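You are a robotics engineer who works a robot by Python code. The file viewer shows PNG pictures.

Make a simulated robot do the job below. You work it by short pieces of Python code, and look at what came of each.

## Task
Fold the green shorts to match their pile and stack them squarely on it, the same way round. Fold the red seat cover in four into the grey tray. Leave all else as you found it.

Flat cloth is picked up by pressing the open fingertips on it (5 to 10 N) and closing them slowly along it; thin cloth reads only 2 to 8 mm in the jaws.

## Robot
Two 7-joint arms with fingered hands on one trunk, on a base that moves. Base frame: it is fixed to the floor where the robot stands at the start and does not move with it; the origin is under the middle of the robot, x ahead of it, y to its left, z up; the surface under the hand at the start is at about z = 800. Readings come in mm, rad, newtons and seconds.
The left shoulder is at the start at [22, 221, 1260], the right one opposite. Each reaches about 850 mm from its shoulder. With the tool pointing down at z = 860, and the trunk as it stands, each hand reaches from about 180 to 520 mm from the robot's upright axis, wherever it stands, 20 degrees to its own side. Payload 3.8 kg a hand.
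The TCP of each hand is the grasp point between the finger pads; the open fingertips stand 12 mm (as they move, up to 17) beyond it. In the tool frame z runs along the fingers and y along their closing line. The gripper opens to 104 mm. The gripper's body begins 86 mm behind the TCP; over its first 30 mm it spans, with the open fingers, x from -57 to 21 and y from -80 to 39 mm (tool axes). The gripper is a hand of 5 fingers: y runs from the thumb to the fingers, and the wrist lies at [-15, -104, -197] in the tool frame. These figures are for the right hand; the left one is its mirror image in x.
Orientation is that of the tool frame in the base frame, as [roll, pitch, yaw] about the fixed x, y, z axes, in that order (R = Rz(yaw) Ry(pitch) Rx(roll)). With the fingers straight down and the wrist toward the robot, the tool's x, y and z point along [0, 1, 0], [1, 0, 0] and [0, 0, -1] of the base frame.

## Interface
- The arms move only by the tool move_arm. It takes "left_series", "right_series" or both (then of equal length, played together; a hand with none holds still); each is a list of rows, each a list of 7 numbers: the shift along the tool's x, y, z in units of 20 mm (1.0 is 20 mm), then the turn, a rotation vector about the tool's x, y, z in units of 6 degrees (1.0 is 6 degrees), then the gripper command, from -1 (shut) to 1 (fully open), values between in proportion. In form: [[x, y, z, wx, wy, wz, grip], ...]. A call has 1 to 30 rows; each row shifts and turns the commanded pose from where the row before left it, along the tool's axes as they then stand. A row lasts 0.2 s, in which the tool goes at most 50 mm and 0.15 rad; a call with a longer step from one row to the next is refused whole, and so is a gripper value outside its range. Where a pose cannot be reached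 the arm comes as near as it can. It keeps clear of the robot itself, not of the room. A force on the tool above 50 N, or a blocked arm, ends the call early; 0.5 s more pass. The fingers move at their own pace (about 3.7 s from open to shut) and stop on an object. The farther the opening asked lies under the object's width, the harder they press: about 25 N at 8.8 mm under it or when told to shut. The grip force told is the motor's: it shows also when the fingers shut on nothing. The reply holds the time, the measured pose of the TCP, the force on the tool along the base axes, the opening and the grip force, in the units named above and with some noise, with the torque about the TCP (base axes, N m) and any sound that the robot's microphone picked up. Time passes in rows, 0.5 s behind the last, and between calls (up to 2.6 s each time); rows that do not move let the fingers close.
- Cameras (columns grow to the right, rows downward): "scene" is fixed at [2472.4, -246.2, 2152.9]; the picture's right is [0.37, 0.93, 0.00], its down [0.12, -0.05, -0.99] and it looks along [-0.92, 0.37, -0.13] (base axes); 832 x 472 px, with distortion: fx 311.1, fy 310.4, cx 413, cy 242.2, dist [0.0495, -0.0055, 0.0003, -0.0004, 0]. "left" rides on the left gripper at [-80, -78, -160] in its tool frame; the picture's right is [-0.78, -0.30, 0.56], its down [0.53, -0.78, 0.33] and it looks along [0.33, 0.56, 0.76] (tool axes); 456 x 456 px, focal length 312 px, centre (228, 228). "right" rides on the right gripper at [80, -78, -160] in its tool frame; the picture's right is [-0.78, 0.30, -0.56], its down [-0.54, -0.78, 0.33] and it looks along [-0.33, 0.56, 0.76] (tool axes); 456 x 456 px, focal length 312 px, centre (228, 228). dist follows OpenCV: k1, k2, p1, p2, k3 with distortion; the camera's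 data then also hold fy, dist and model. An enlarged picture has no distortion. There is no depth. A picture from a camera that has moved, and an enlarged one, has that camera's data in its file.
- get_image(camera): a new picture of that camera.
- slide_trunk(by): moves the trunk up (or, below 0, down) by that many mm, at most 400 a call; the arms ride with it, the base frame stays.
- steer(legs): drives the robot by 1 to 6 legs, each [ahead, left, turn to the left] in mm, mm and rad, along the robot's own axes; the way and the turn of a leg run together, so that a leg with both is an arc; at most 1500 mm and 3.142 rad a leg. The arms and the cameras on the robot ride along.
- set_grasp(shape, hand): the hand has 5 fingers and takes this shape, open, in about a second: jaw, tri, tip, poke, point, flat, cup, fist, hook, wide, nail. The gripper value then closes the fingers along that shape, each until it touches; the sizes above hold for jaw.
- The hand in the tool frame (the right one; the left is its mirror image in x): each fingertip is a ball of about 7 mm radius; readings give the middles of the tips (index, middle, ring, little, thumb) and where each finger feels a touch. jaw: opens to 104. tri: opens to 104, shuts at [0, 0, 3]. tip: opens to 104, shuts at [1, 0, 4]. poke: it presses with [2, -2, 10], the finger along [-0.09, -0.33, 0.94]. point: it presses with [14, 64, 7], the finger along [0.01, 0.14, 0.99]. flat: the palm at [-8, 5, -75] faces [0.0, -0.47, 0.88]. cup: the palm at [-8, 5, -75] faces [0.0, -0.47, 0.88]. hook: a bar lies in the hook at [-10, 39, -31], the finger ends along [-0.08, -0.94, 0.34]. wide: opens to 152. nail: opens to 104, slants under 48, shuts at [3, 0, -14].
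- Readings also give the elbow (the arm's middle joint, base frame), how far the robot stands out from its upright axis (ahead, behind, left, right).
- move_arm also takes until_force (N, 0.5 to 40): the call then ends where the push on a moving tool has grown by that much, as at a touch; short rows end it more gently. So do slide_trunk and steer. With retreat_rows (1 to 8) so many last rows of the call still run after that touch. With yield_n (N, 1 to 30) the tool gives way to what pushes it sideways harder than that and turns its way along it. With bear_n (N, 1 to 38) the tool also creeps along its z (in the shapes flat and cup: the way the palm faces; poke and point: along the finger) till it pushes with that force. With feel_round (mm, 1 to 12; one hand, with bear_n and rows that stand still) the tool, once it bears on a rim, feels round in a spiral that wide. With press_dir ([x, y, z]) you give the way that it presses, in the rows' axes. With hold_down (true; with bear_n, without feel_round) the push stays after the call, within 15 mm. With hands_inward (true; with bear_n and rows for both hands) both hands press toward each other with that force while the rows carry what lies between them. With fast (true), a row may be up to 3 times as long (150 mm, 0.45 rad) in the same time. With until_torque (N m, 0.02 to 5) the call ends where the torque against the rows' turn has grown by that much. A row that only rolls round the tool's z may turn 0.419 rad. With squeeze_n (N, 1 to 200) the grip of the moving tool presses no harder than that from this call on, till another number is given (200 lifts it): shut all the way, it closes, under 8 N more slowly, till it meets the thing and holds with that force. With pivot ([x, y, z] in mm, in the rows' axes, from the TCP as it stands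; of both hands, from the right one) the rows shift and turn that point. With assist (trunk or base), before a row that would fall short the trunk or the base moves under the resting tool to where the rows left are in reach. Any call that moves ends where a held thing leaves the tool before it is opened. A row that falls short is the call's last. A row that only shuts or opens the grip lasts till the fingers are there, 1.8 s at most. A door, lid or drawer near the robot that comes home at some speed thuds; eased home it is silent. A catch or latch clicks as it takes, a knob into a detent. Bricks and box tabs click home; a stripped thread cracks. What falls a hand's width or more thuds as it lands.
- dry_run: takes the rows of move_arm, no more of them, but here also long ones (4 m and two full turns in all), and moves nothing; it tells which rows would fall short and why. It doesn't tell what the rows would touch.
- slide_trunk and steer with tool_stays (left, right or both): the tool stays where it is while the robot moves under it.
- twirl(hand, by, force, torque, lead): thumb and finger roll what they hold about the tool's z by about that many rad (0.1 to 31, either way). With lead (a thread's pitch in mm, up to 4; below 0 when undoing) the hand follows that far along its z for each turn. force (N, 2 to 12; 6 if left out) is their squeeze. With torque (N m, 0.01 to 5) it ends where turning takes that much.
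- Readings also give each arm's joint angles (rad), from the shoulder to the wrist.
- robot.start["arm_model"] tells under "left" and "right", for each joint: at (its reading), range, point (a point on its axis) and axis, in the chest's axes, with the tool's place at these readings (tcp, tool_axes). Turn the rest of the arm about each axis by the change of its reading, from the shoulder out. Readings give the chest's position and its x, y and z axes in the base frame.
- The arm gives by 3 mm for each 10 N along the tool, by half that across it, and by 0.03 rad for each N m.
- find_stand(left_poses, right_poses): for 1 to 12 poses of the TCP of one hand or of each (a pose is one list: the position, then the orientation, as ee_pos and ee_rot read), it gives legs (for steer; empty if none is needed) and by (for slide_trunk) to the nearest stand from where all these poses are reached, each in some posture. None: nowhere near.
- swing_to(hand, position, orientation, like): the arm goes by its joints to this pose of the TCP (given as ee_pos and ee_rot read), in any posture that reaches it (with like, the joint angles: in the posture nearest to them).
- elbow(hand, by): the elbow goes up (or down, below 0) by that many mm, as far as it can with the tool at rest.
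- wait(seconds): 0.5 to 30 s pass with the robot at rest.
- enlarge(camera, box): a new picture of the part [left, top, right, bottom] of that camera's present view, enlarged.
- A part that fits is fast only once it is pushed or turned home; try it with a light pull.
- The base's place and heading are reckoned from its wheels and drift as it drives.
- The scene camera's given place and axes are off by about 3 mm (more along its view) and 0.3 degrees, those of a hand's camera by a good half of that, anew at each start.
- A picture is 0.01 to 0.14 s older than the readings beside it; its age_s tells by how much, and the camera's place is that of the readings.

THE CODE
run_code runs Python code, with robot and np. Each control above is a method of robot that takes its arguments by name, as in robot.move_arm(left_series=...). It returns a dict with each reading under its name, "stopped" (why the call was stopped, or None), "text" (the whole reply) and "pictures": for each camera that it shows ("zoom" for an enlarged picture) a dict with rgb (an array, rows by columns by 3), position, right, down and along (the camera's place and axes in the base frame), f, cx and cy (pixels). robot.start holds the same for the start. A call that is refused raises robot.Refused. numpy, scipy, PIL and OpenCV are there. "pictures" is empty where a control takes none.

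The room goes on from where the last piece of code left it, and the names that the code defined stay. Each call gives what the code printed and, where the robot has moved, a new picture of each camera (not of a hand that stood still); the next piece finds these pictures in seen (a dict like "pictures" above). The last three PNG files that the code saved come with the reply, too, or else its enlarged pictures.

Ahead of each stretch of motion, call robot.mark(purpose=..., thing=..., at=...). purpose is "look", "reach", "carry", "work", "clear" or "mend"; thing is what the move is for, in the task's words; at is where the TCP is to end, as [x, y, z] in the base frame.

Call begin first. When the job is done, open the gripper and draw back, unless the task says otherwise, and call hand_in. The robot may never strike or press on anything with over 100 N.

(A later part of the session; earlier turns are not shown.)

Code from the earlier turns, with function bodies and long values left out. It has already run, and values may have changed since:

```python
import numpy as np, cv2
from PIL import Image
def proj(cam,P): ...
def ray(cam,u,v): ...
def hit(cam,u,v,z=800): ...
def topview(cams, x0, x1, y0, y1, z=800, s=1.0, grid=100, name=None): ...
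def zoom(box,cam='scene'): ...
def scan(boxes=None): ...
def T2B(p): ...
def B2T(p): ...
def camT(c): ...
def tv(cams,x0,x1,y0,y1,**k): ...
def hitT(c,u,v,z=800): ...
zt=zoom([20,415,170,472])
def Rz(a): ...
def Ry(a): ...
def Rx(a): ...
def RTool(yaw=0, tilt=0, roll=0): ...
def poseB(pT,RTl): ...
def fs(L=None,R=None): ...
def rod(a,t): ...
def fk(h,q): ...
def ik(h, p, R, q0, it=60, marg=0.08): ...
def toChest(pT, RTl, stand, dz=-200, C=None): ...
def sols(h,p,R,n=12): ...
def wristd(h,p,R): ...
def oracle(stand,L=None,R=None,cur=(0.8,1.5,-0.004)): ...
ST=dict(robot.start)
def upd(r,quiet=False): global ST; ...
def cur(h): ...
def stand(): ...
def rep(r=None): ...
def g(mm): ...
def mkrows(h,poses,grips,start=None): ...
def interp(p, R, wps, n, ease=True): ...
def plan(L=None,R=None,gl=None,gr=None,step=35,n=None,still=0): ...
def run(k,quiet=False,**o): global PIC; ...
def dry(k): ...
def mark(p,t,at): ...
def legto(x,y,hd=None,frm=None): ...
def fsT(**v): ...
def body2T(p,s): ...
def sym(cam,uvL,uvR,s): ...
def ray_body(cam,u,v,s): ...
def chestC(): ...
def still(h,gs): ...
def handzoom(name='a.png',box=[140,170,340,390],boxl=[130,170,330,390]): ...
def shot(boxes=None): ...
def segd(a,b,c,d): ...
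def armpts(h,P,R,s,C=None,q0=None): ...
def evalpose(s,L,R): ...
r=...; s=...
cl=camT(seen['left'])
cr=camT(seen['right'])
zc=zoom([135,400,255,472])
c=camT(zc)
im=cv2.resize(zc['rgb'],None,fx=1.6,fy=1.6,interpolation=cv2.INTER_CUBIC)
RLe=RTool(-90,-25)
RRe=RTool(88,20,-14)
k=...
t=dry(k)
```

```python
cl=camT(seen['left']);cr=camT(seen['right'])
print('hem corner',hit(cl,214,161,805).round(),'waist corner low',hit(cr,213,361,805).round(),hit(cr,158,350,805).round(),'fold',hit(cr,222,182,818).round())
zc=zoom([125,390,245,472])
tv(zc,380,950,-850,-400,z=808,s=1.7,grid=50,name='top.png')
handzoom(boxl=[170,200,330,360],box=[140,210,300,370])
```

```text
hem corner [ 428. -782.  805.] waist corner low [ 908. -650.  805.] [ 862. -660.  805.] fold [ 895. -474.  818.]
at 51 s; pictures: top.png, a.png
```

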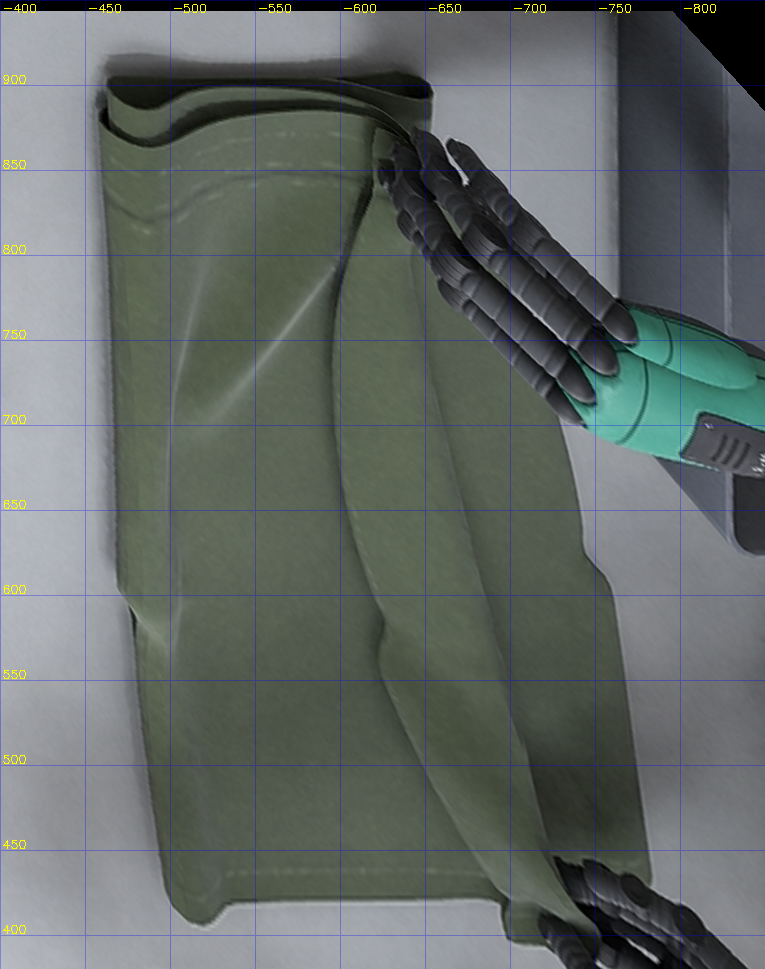

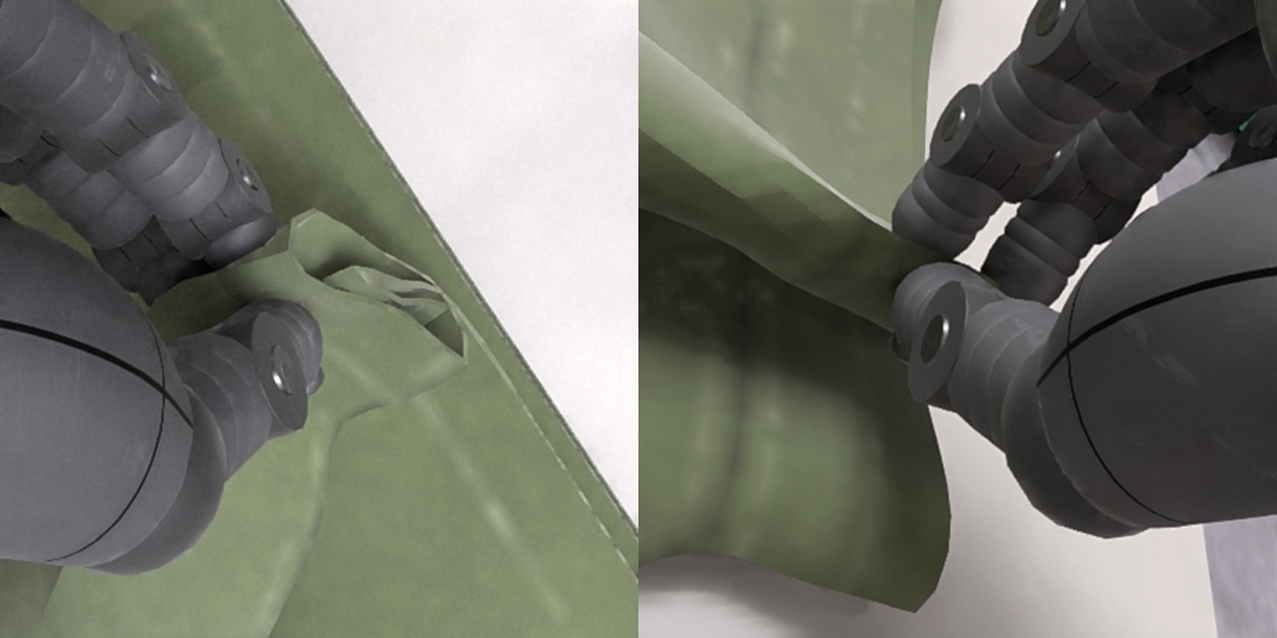

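```python
def from_tip(tip,R,o,side):  # side -1: thumb, +1 fingers
    return np.array(tip,float)-R@np.array([0,side*(o/2+7.5),3.])
seq=[([450,-689,834],-22,0),([450,-690,828],-18,0),([450,-691,826],-15,10),([450,-692,825],-11,15),([450,-694,824],-7,20),([450,-699,823],-3,25),([450,-708,822],1,30),([450,-720,821],5,35),([450,-735,821],9,40),([450,-750,821],12,45),([450,-765,822],14,50),([450,-778,826],15,55),([450,-788,836],15,60)]
ps=[];gs=[]
for tip,tl,o in seq:
    R=RTool(-90,tl);ps.append((from_tip(tip,R,max(o,3),-1),R));gs.append(g(o))
k={'left_series':mkrows('left',ps,gs)}
t=dry(k)
```

```text
dry: left hand would fall short: row 13 (row 13: the arm would meet the other arm; short by 5.0 mm and 0.0 rad; the last pose is in reach with the trunk moved by 50.0 mm; with assist the robot looks for a place from which the rows are in reach)
left fingertips at the last pose, as now bent (base frame): [[102.0, -944.0, 849.0], [115.0, -947.0, 848.0], [133.0, -949.0, 850.0], [148.0, -952.0, 863.0], [109.0, -932.0, 849.0]]
at 51 s; pictures: scene
```

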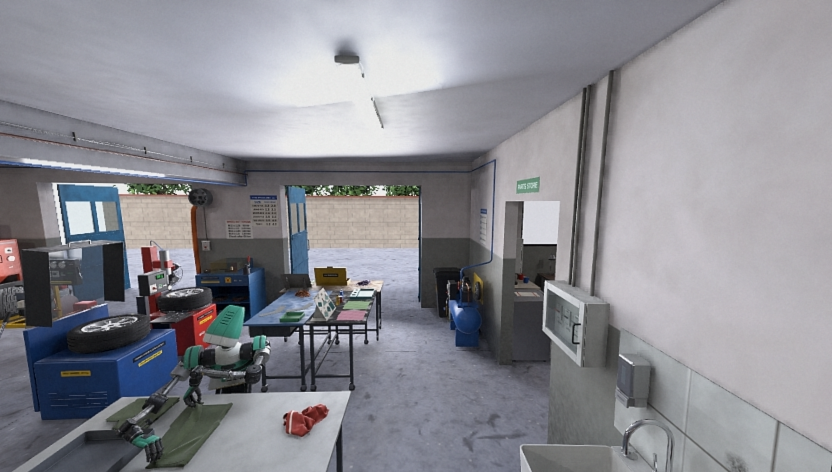

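```python
seq=[([450,-689,834],-22,0),([450,-690,828],-18,0),([450,-691,826],-15,10),([450,-692,825],-11,15),([450,-694,824],-7,20),([450,-699,823],-3,25),([450,-708,822],1,30),([450,-720,821],5,35),([450,-735,821],9,40),([450,-750,821],12,40)]
ps=[];gs=[]
for tip,tl,o in seq:
    R=RTool(-90,tl);ps.append((from_tip(tip,R,max(o,3),-1),R));gs.append(g(o))
k={'left_series':mkrows('left',ps,gs)}
mark('work','green shorts',ps[-1][0]); run(k)
Image.fromarray(cv2.resize(zoom([125,390,245,472])['rgb'],None,fx=1.5,fy=1.5,interpolation=cv2.INTER_CUBIC)).save('a.png')
```

```text
left [ 450.3 -776.7  829.4] z [-0.   -0.21 -0.98] y [-0.   -0.98  0.21] F [ 0.  -0.1  0.4] open 37.8 gf 0.0 q [ 1.35  0.11 -1.32  1.92  1.39 -1.08 -0.3 ]
right [ 876.6 -624.1  837.6] z [ 0.25  0.32 -0.91] y [0.04 0.94 0.34] F [-0.9  1.6 -0.2] open 7.3 gf 10.6 q [ 1.2   0.52 -0.34  1.06  1.41 -1.24 -1.19]
stand [ 112.3 -676.4   21.8] chest [ 160. -658. 1050.] t 53.2
  | left joints allow a turn about the tool's z of: [1.745, -1.396] / stops so far: 1
at 53 s; pictures: scene, left, a.png
```

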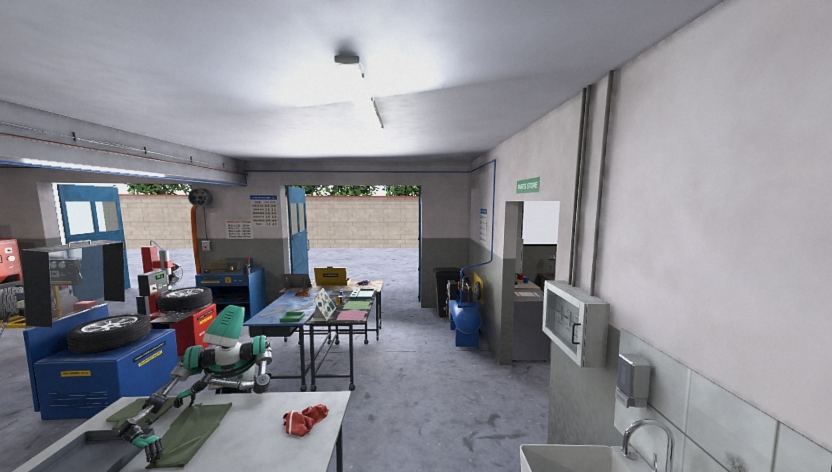

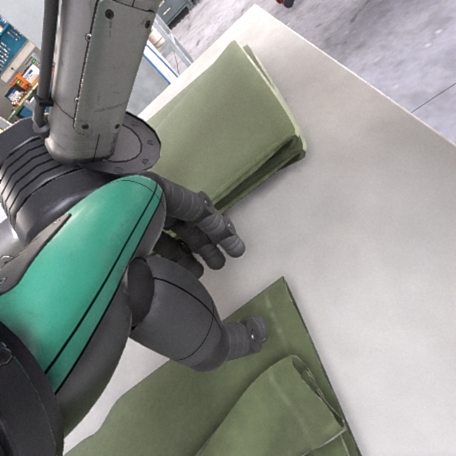

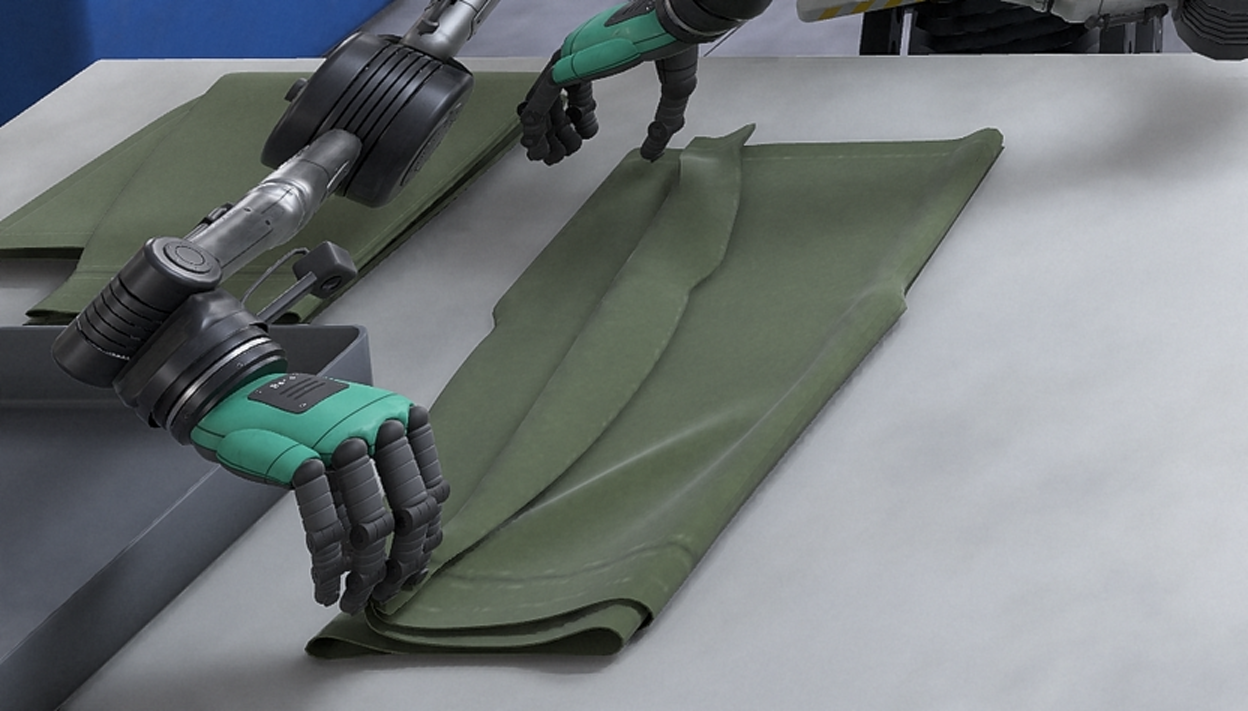

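```python
def tri(*obs):
    A=np.zeros((3,3));b=np.zeros(3)
    for c,u,v in obs:
        c=camT(c);d=ray(c,u,v);M=np.eye(3)-np.outer(d,d);A+=M;b+=M@c['position']
    P=np.linalg.solve(A,b)
    return P.round(1),[round(float(np.linalg.norm(np.cross(ray(camT(c),u,v),P-camT(c)['position']))),1) for c,u,v in obs]
zc=zoom([125,390,245,472])
print('flap corner',tri((seen['left'],346,428),(zc,755/1.5,125/1.5)))
print('low corner',tri((seen['left'],283,276),(zc,633/1.5,150/1.5)))
Image.fromarray(cv2.resize(zoom([170,398,225,445])['rgb'],None,fx=1.5,fy=1.5,interpolation=cv2.INTER_CUBIC)).save('a.png')
Image.fromarray(cv2.resize(zoom([180,270,366,456],'left')['rgb'],None,fx=1.5,fy=1.5,interpolation=cv2.INTER_CUBIC)).save('b.png')
Image.fromarray(cv2.resize(zoom([0,80,300,400],'right')['rgb'],None,fx=1.5,fy=1.5,interpolation=cv2.INTER_CUBIC)).save('c.png')
```

```text
flap corner (array([ 420.7, -692.6,  822.1]), [1.0, 1.0])
low corner (array([ 428.3, -783. ,  805.9]), [1.1, 1.1])
at 53 s; pictures: a.png, b.png, c.png
```

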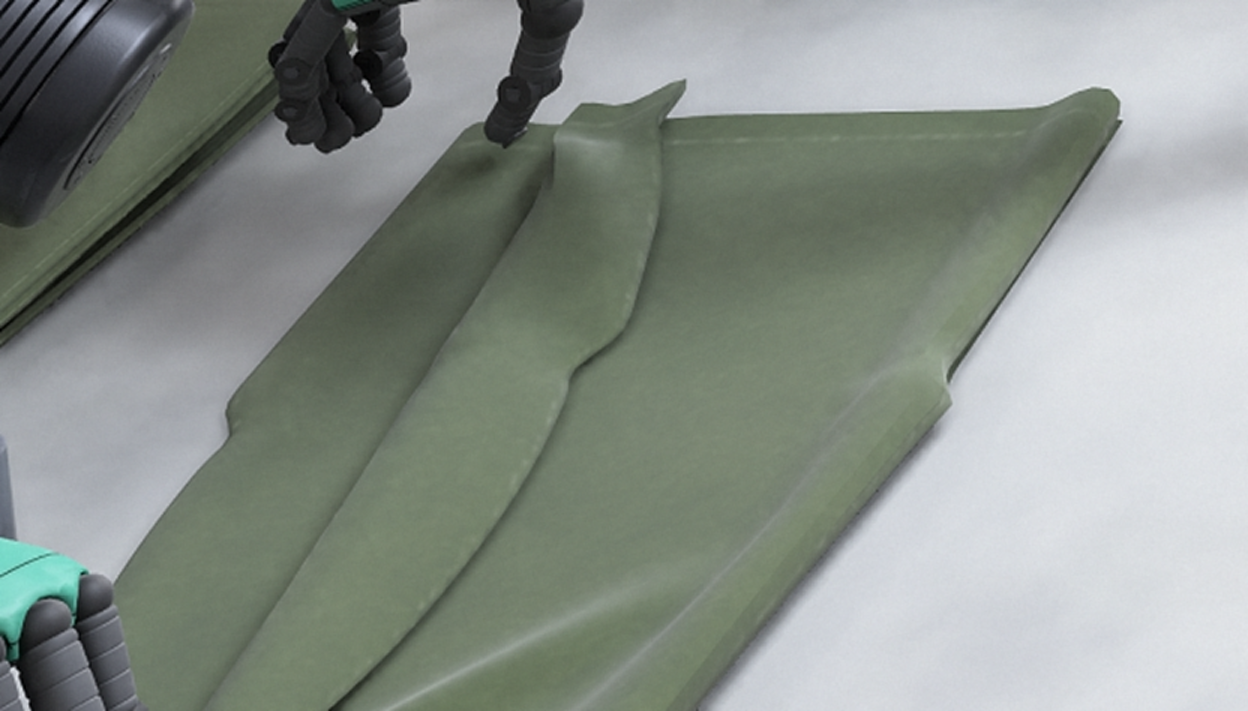

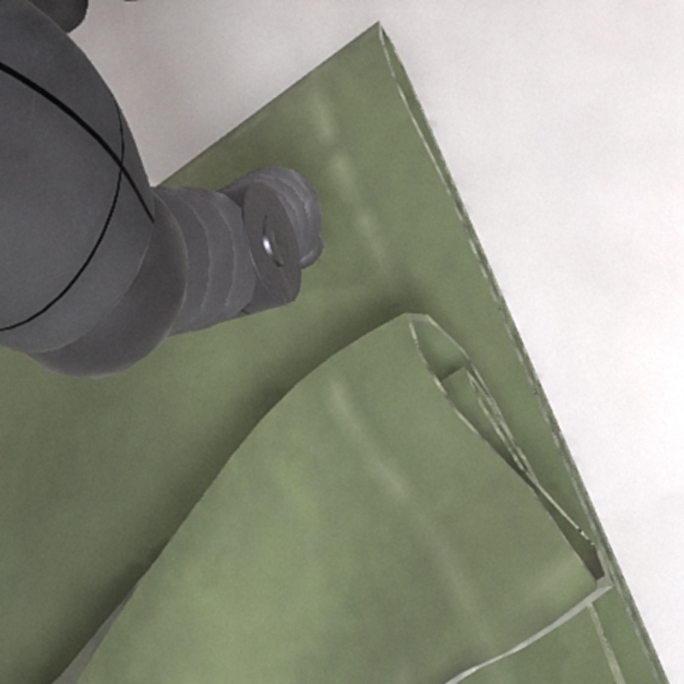

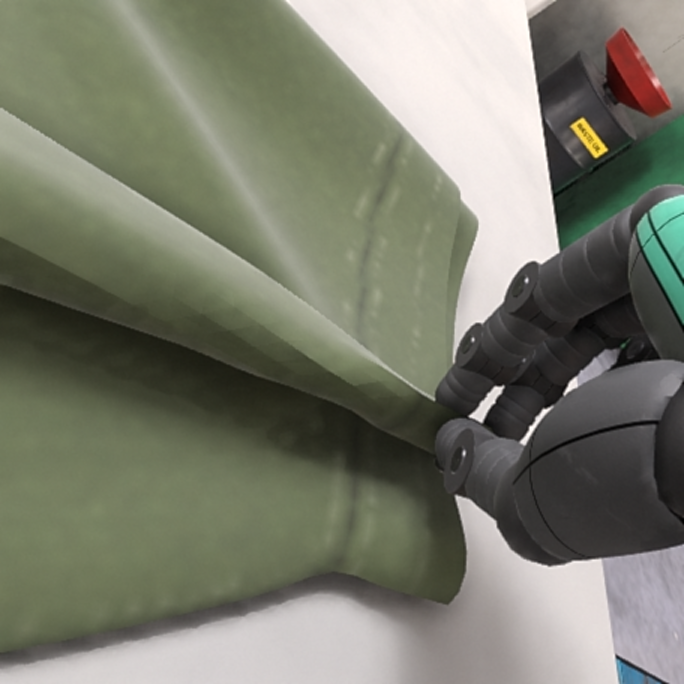

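```python
seq=[([880,-626,832],20,0),([882,-629,827],20,0),([882,-630,826],18,12),([882,-632,825],15,17),([882,-636,824],12,22),([882,-644,824],8,27),([882,-656,825],4,32),([881,-668,830],0,37),([876,-680,850],-2,42),([865,-690,880],-4,46),([850,-695,905],-4,50)]
ps=[];gs=[]
for tip,tl,o in seq:
    R=RTool(88,tl,-14);ps.append((from_tip(tip,R,max(o,7),1),R));gs.append(g(o))
k={'right_series':mkrows('right',ps,gs)}
k.update(plan(L=[([452,-765,875],RTool(-90,10)),([455,-680,890],RTool(-90,5))],n=len(ps)))
t=dry(k)
if 'every row' in t:
    mark('clear','green shorts',ps[-1][0]); run(k)
    Image.fromarray(cv2.resize(zoom([125,390,245,472])['rgb'],None,fx=1.5,fy=1.5,interpolation=cv2.INTER_CUBIC)).save('a.png')
```

```text
dry: every row is in reach
left fingertips at the last pose, as now bent (base frame): [[151.0, -824.0, 889.0], [167.0, -830.0, 889.0], [182.0, -837.0, 892.0], [196.0, -842.0, 905.0], [178.0, -775.0, 885.0]]
right fingertips at the last pose, as now bent (base frame): [[513.0, -980.0, 904.0], [529.0, -987.0, 910.0], [541.0, -997.0, 917.0], [553.0, -999.0, 932.0], [512.0, -995.0, 910.0]]
left [ 454.3 -680.   889.9] z [ 0.   -0.09 -1.  ] y [ 0.01 -1.    0.09] F [-0.4 -0.3  0.1] open 37.8 gf 0.1 q [ 1.47  0.3  -1.15  2.04  1.59 -1.29 -0.3 ]
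right [ 847.6 -728.3  910.5] z [ 0.25 -0.07 -0.97] y [ 0.04  1.   -0.07] F [-0.5 -0.1 -0.3] open 47.6 gf 0.2 q [ 1.36  0.72 -0.44  1.25  1.26 -1.61 -1.01]
stand [ 112.2 -676.3   21.8] chest [ 160. -658. 1052.] t 55.9
  | left joints allow a turn about the tool's z of: [2.793, -3.142] / right joints allow a turn about the tool's z of: [2.443, -0.873] / stops so far: 1
at 56 s; pictures: scene, right, left, a.png
```

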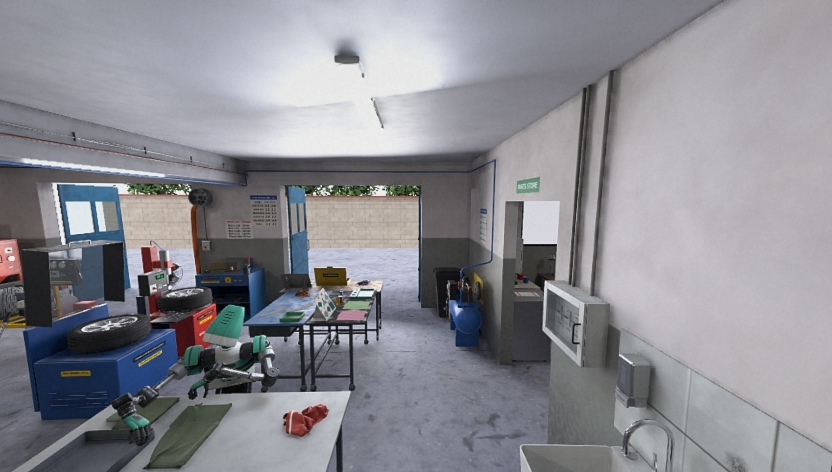

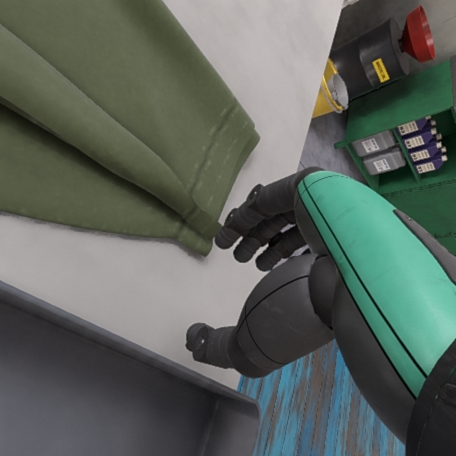

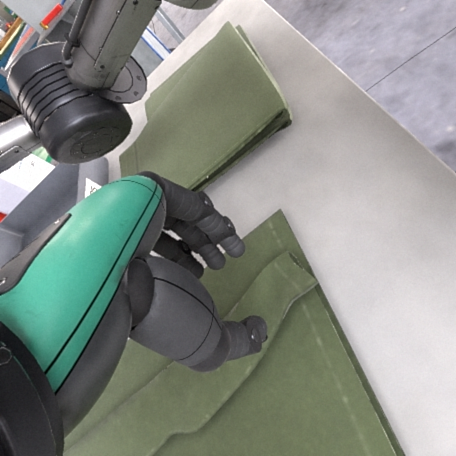

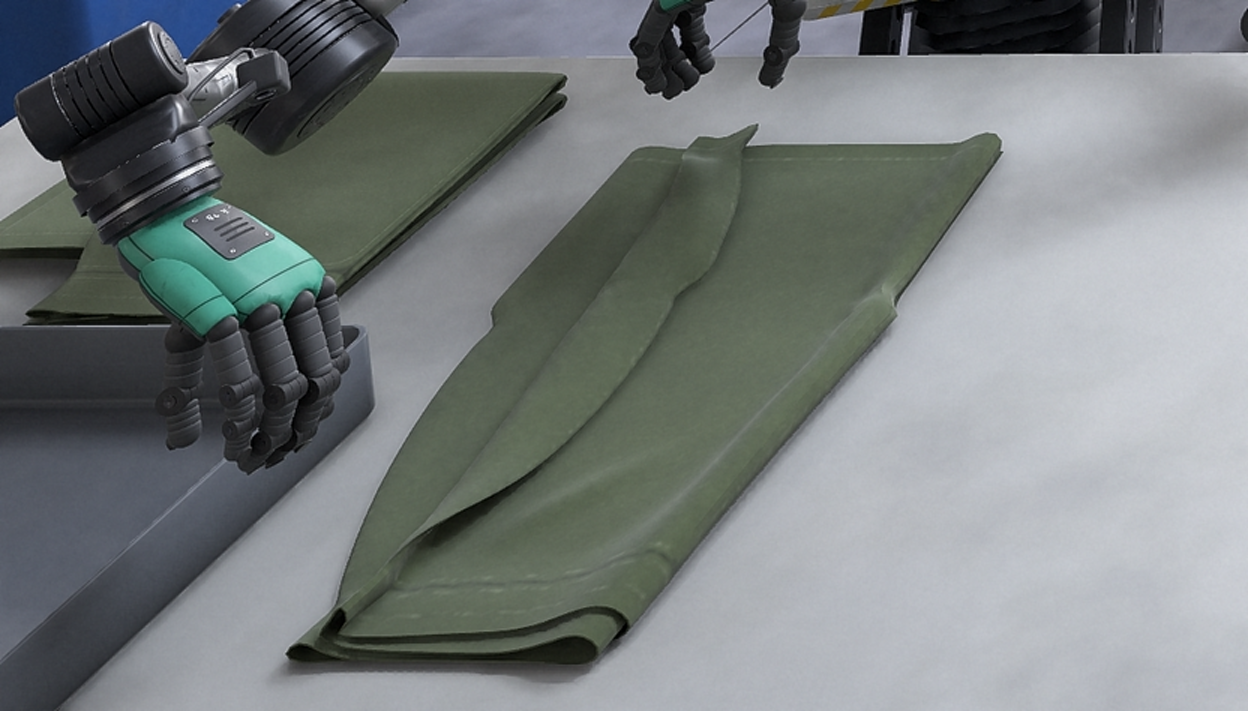

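```python
zc=zoom([125,390,245,472])
a=tv(zc,380,950,-850,-400,z=810,s=1.5,grid=50);b=tv(seen['right'],380,950,-850,-400,z=815,s=1.5,grid=50)
Image.fromarray(np.hstack([a,b])).save('top.png')
def tipz(R,o): return [round(float((R@np.array(t))[2]),1) for t in ([6,o/2+7,4],[-11,o/2+7,4],[-28,o/2+8,0],[0,-o/2-8,2])]
Rs=RTool(80,-22,-8);print(tipz(Rs,100))
def idx2tcp(tip,R,o=100): return np.array(tip,float)-R@np.array([6,o/2+7,4.])
W=[([810,-640,880],Rs),([795,-592,835],Rs),([790,-600,819],Rs),([775,-655,818],Rs),([700,-682,818],Rs),([600,-712,818],Rs),([520,-738,818],Rs),([450,-762,819],Rs),([440,-775,860],Rs)]
k=plan(R=[(idx2tcp(p,R),R) for p,R in W],L=[([560,-520,900],RTool(-60,0))],gr=g(100),n=30)
dry(k)
```

```text
[-25.8, -23.6, -18.1, 19.9]
dry: right hand would fall short: row 23, 24, 25, 26, 27 (row 23: joint 4 at its end (1 is at the shoulder); short by 22.0 mm and 0.0 rad; the last pose is in reach with the trunk moved by 200.0 mm; with assist the robot looks for a place from which the rows are in reach)
left fingertips at the last pose, as now bent (base frame): [[323.0, -720.0, 896.0], [340.0, -717.0, 896.0], [357.0, -716.0, 899.0], [372.0, -715.0, 912.0], [322.0, -664.0, 897.0]]
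right fingertips at the last pose, as now bent (base frame): [[106.0, -904.0, 871.0], [120.0, -912.0, 873.0], [135.0, -918.0, 879.0], [150.0, -919.0, 891.0], [79.0, -958.0, 897.0]]
at 56 s; pictures: scene, top.png
```

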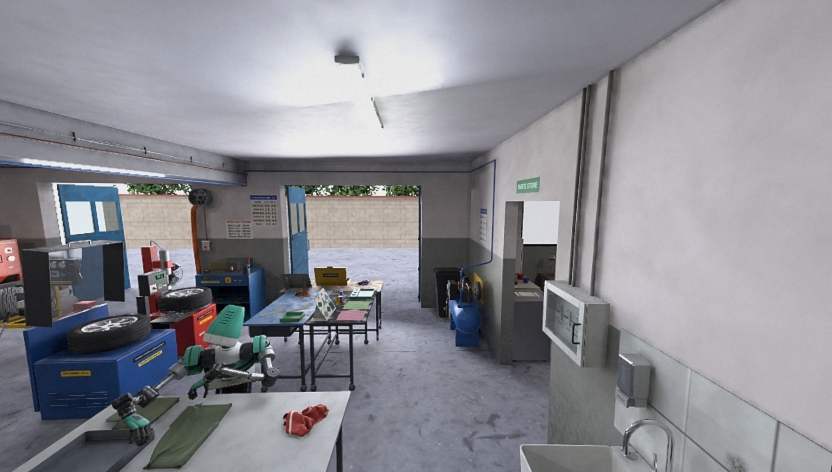

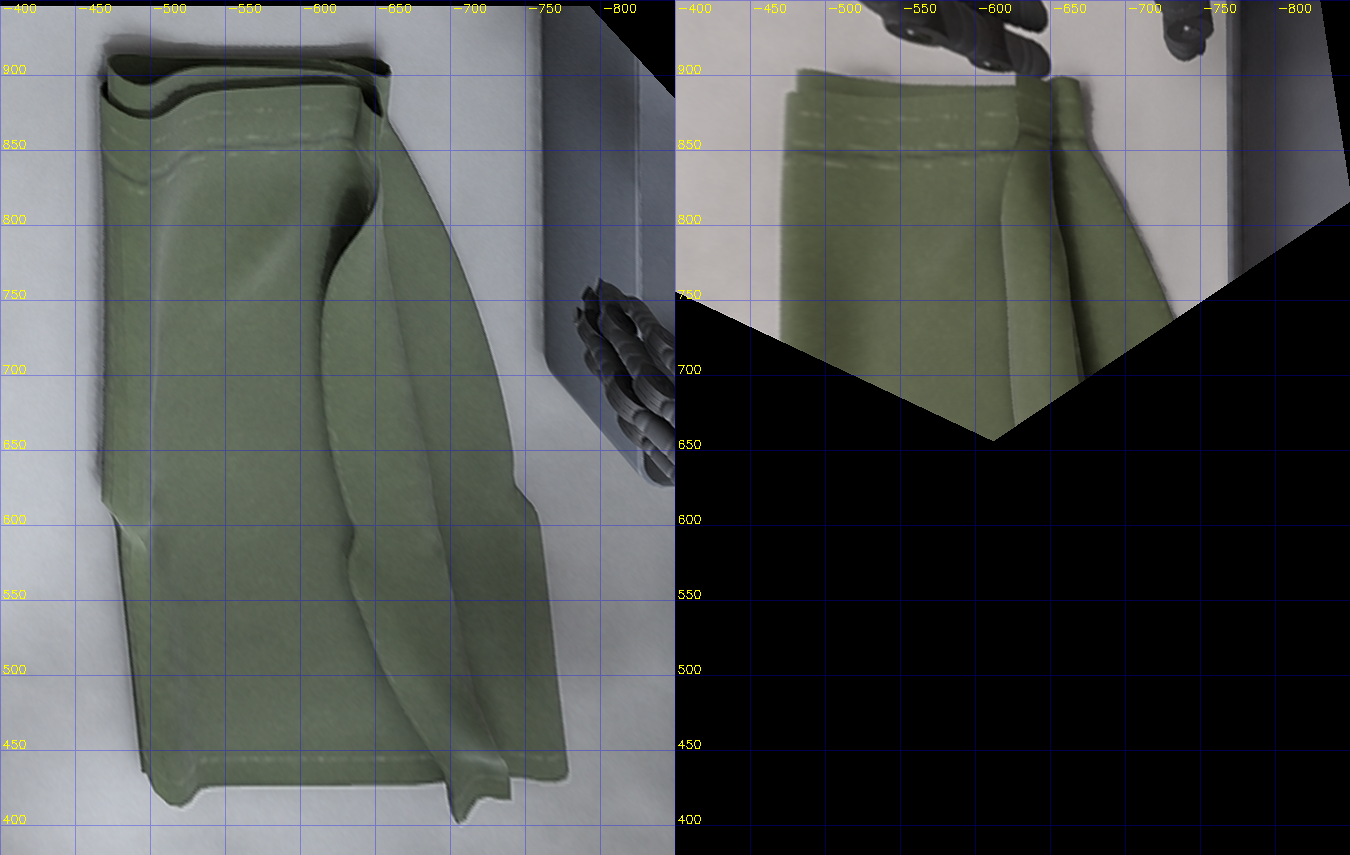

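```python
W=[([835,-625,890],Rs),([820,-585,845],Rs),([815,-592,818],Rs),([802,-648,817],Rs),([750,-670,817],Rs),([690,-690,817],Rs),([600,-718,817],Rs),([545,-735,817],Rs)]
k=plan(R=[(idx2tcp(p,R),R) for p,R in W],L=[([520,-560,910],RTool(-70,0)),([570,-450,920],RTool(-45,0))],gr=g(100),gl=g(70),n=30)
t=dry(k)
if 'every row' in t:
    mark('work','green shorts',idx2tcp(*W[-1])); run(k,until_force=8)
    Image.fromarray(cv2.resize(zoom([125,390,245,472])['rgb'],None,fx=1.5,fy=1.5,interpolation=cv2.INTER_CUBIC)).save('a.png')
```

```text
dry: every row is in reach
left fingertips at the last pose, as now bent (base frame): [[366.0, -658.0, 916.0], [381.0, -652.0, 916.0], [397.0, -646.0, 919.0], [412.0, -641.0, 932.0], [351.0, -605.0, 917.0]]
right fingertips at the last pose, as now bent (base frame): [[218.0, -906.0, 828.0], [233.0, -914.0, 830.0], [247.0, -920.0, 835.0], [262.0, -921.0, 848.0], [192.0, -959.0, 854.0]]
left [ 570.8 -450.   919.4] z [-0. -0. -1.] y [ 0.7  -0.71  0.  ] F [-0.6 -0.4  0. ] open 70.3 gf 0.1 q [ 1.54  0.72 -0.99  1.9   1.52 -1.35 -0.07]
right [ 541.6 -787.   843.5] z [ 0.06 -0.39 -0.92] y [ 0.16  0.91 -0.38] F [ 0.1 -1.1 -0.2] open 96.0 gf 0.1 q [ 0.55  1.72 -0.19  2.5   1.64 -1.24 -0.18]
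stand [ 112.2 -676.3   21.8] chest [ 160. -658. 1051.] t 75.1
  | left joints allow a turn about the tool's z of: [2.618, -3.491] / right joints allow a turn about the tool's z of: [0.0, -3.316] / stops so far: 1
at 75 s; pictures: scene, right, left, a.png
```

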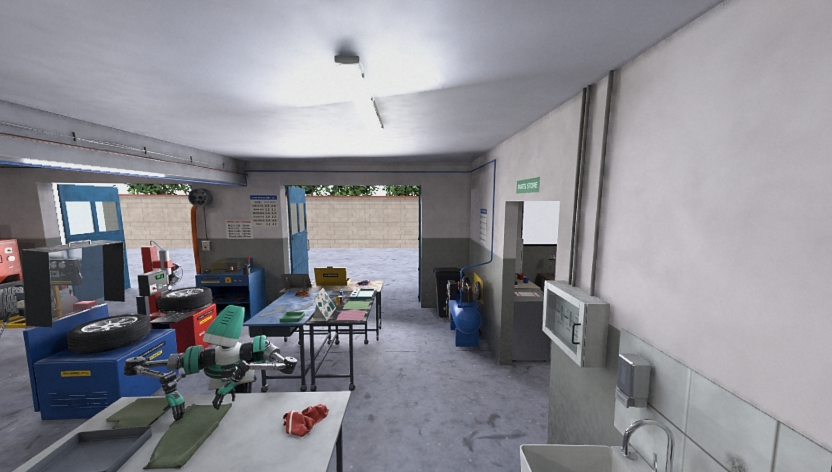

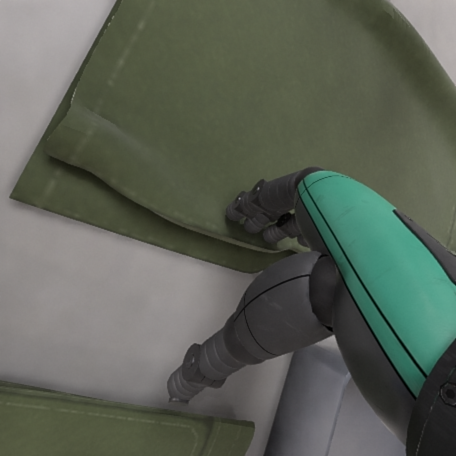

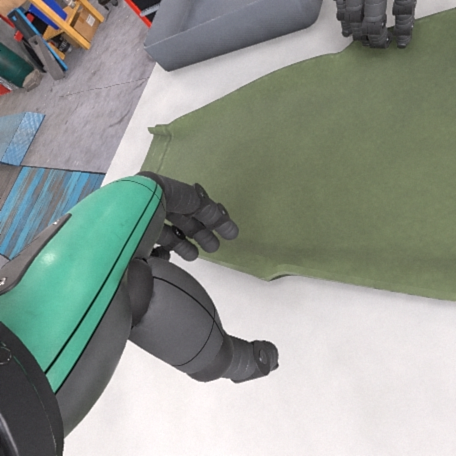

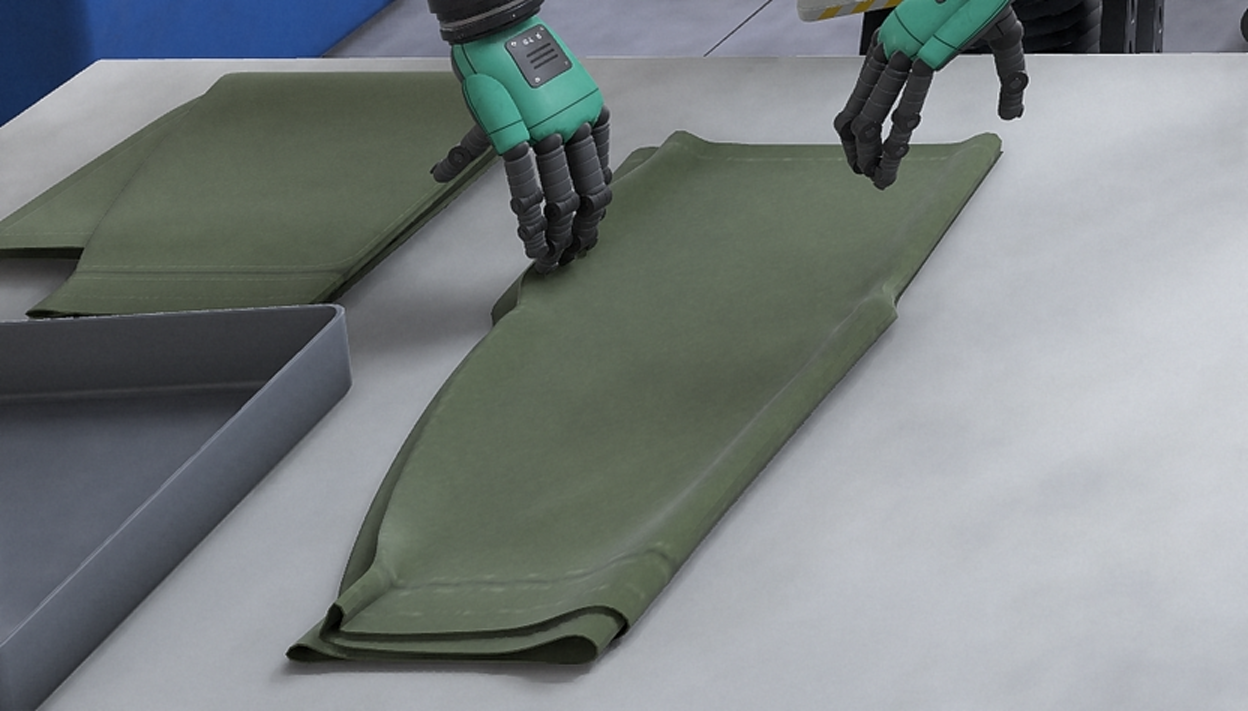

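```python
zt2=zoom([20,415,170,472])
a=tv(zt,620,1020,-1200,-700,z=856,s=1.3,grid=50);b=tv(zt2,620,1020,-1200,-700,z=856,s=1.3,grid=50)
Image.fromarray(np.hstack([a,b])).save('a.png')
Zs=shot([[60,385,200,472],[125,390,245,472]])
tv(Zs,320,950,-1230,-400,z=808,s=1.6,grid=50,name='top.png')
print(cur('right')[0]+cur('right')[1]@np.array(ST['right_fingertips'][4]))
```

```text
[ 532.20623055 -841.04694684  863.38588286]
at 75 s; pictures: a.png, top.png
```

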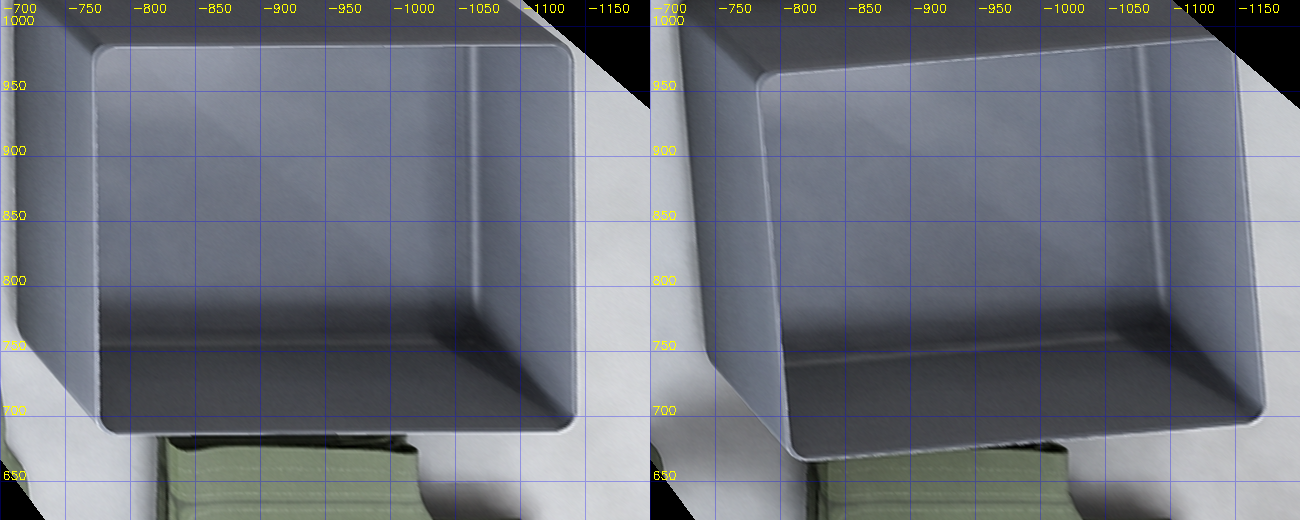

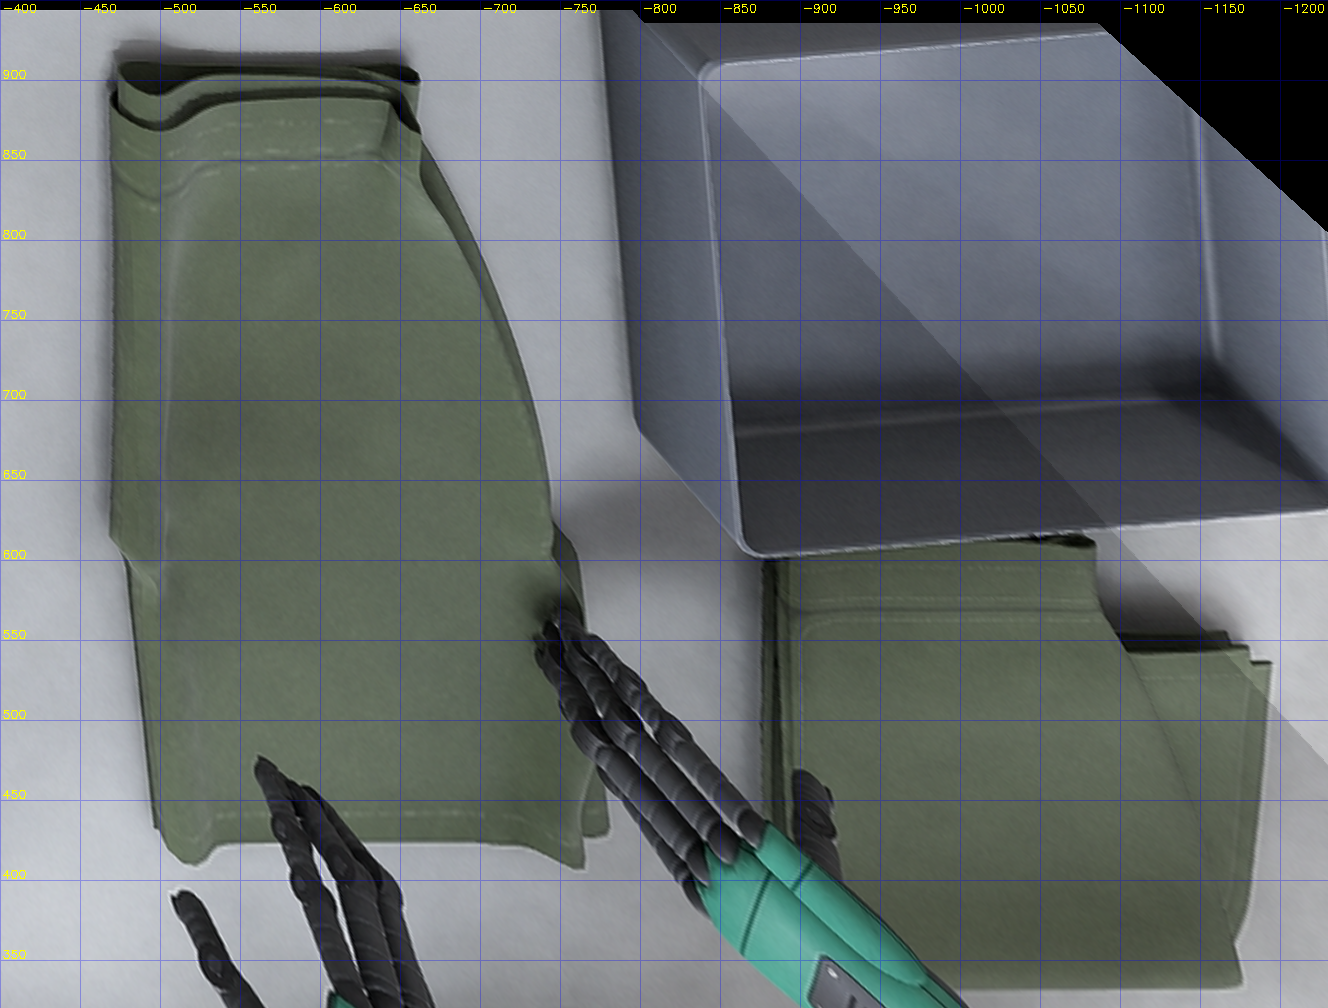

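```python
def asnow(p,R,s_new):
    s=stand();Rr=Rz(s[2]-s_new[2])
    return Rr@(np.array(p,float)-[s_new[0],s_new[1],0])+[s[0],s[1],0],Rr@R
RL2=RTool(0,0,-5);RR2=RTool(0,0,5);print(RL2[:,2],RR2[:,2])
SN=(30,-600,0)
Lp=asnow([625,-485,915],RL2,SN);Rp=asnow([625,-715,915],RR2,SN)
pr,Rr_=cur('right')
k=plan(L=[Lp],R=[(pr+[5,5,60],RTool(70,-15,-5)),Rp],gl=g(86),gr=g(86),step=42)
print(len(k['left_series']));t=dry(k)
if 'every row' in t:
    mark('reach','green shorts',[625,-715,915]); run(k,quiet=True)
    r=upd(robot.steer(legs=[legto(*SN)])); print(B2T(ST['right_elbow']),B2T(ST['left_elbow']))
```

```text
[ 0.         -0.08715574 -0.9961947 ] [ 0.          0.08715574 -0.9961947 ]
11
dry: every row is in reach
left fingertips at the last pose, as now bent (base frame): [[488.0, -562.0, 912.0], [488.0, -545.0, 911.0], [489.0, -528.0, 912.0], [490.0, -513.0, 925.0], [403.0, -556.0, 913.0]]
right fingertips at the last pose, as now bent (base frame): [[502.0, -779.0, 916.0], [502.0, -796.0, 913.0], [502.0, -813.0, 915.0], [501.0, -830.0, 933.0], [387.0, -784.0, 915.0]]
left [ 622.7 -481.   916.1] z [ 0.01 -0.09 -1.  ] y [1.   0.   0.01] F [-0.1  0.4  0.2] open 86.8 gf 0.1 q [ 1.58  0.76 -1.06  1.89  0.96 -1.52  1.01]
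right [ 623.5 -710.6  917.7] z [ 0.01  0.09 -1.  ] y [1.   0.01 0.01] F [ 0.1  0.  -0.2] open 87.1 gf 0.1 q [-0.52  2.48  0.86  1.89  1.48 -0.87  1.25]
stand [ 3.070e+01 -5.981e+02  3.000e-01] chest [  79. -600. 1052.] t 80.1
  | stops so far: 1
[ 307.22165227 -983.488417   1196.9       ] [ 341.38116582 -196.64666186  995.9       ]
at 80 s; pictures: scene, right, left
```

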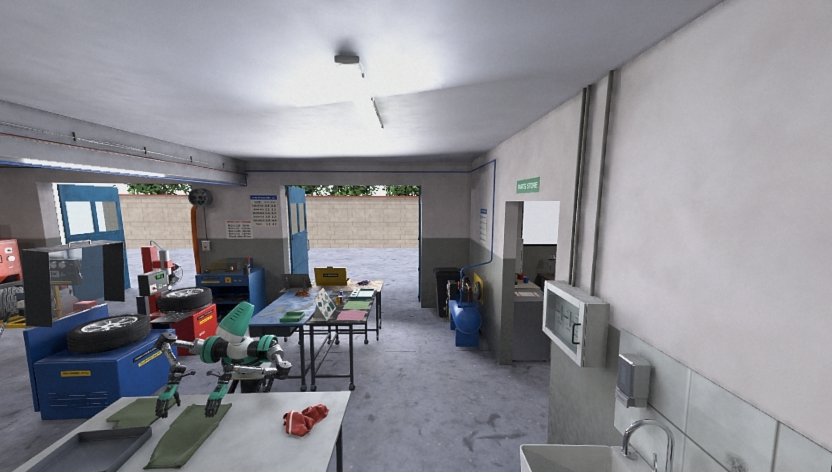

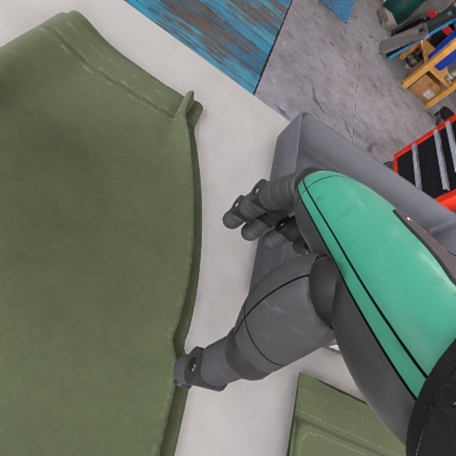

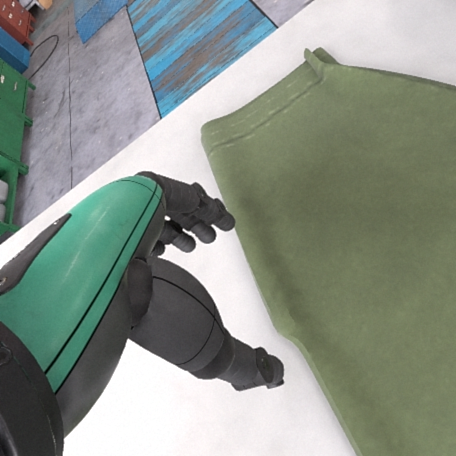

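```python
B1=dict(seen)
a=tv(seen['left'],400,950,-800,-400,z=808,s=1.6,grid=50);b=tv(seen['right'],400,950,-1000,-450,z=808,s=1.6,grid=50)
Image.fromarray(np.hstack([a,b])).save('a.png')
Zs=shot([[60,385,200,472],[125,390,245,472]])
tv(Zs,320,950,-1230,-400,z=808,s=1.6,grid=50,name='top.png')
```

```text
at 80 s; pictures: a.png, top.png
```

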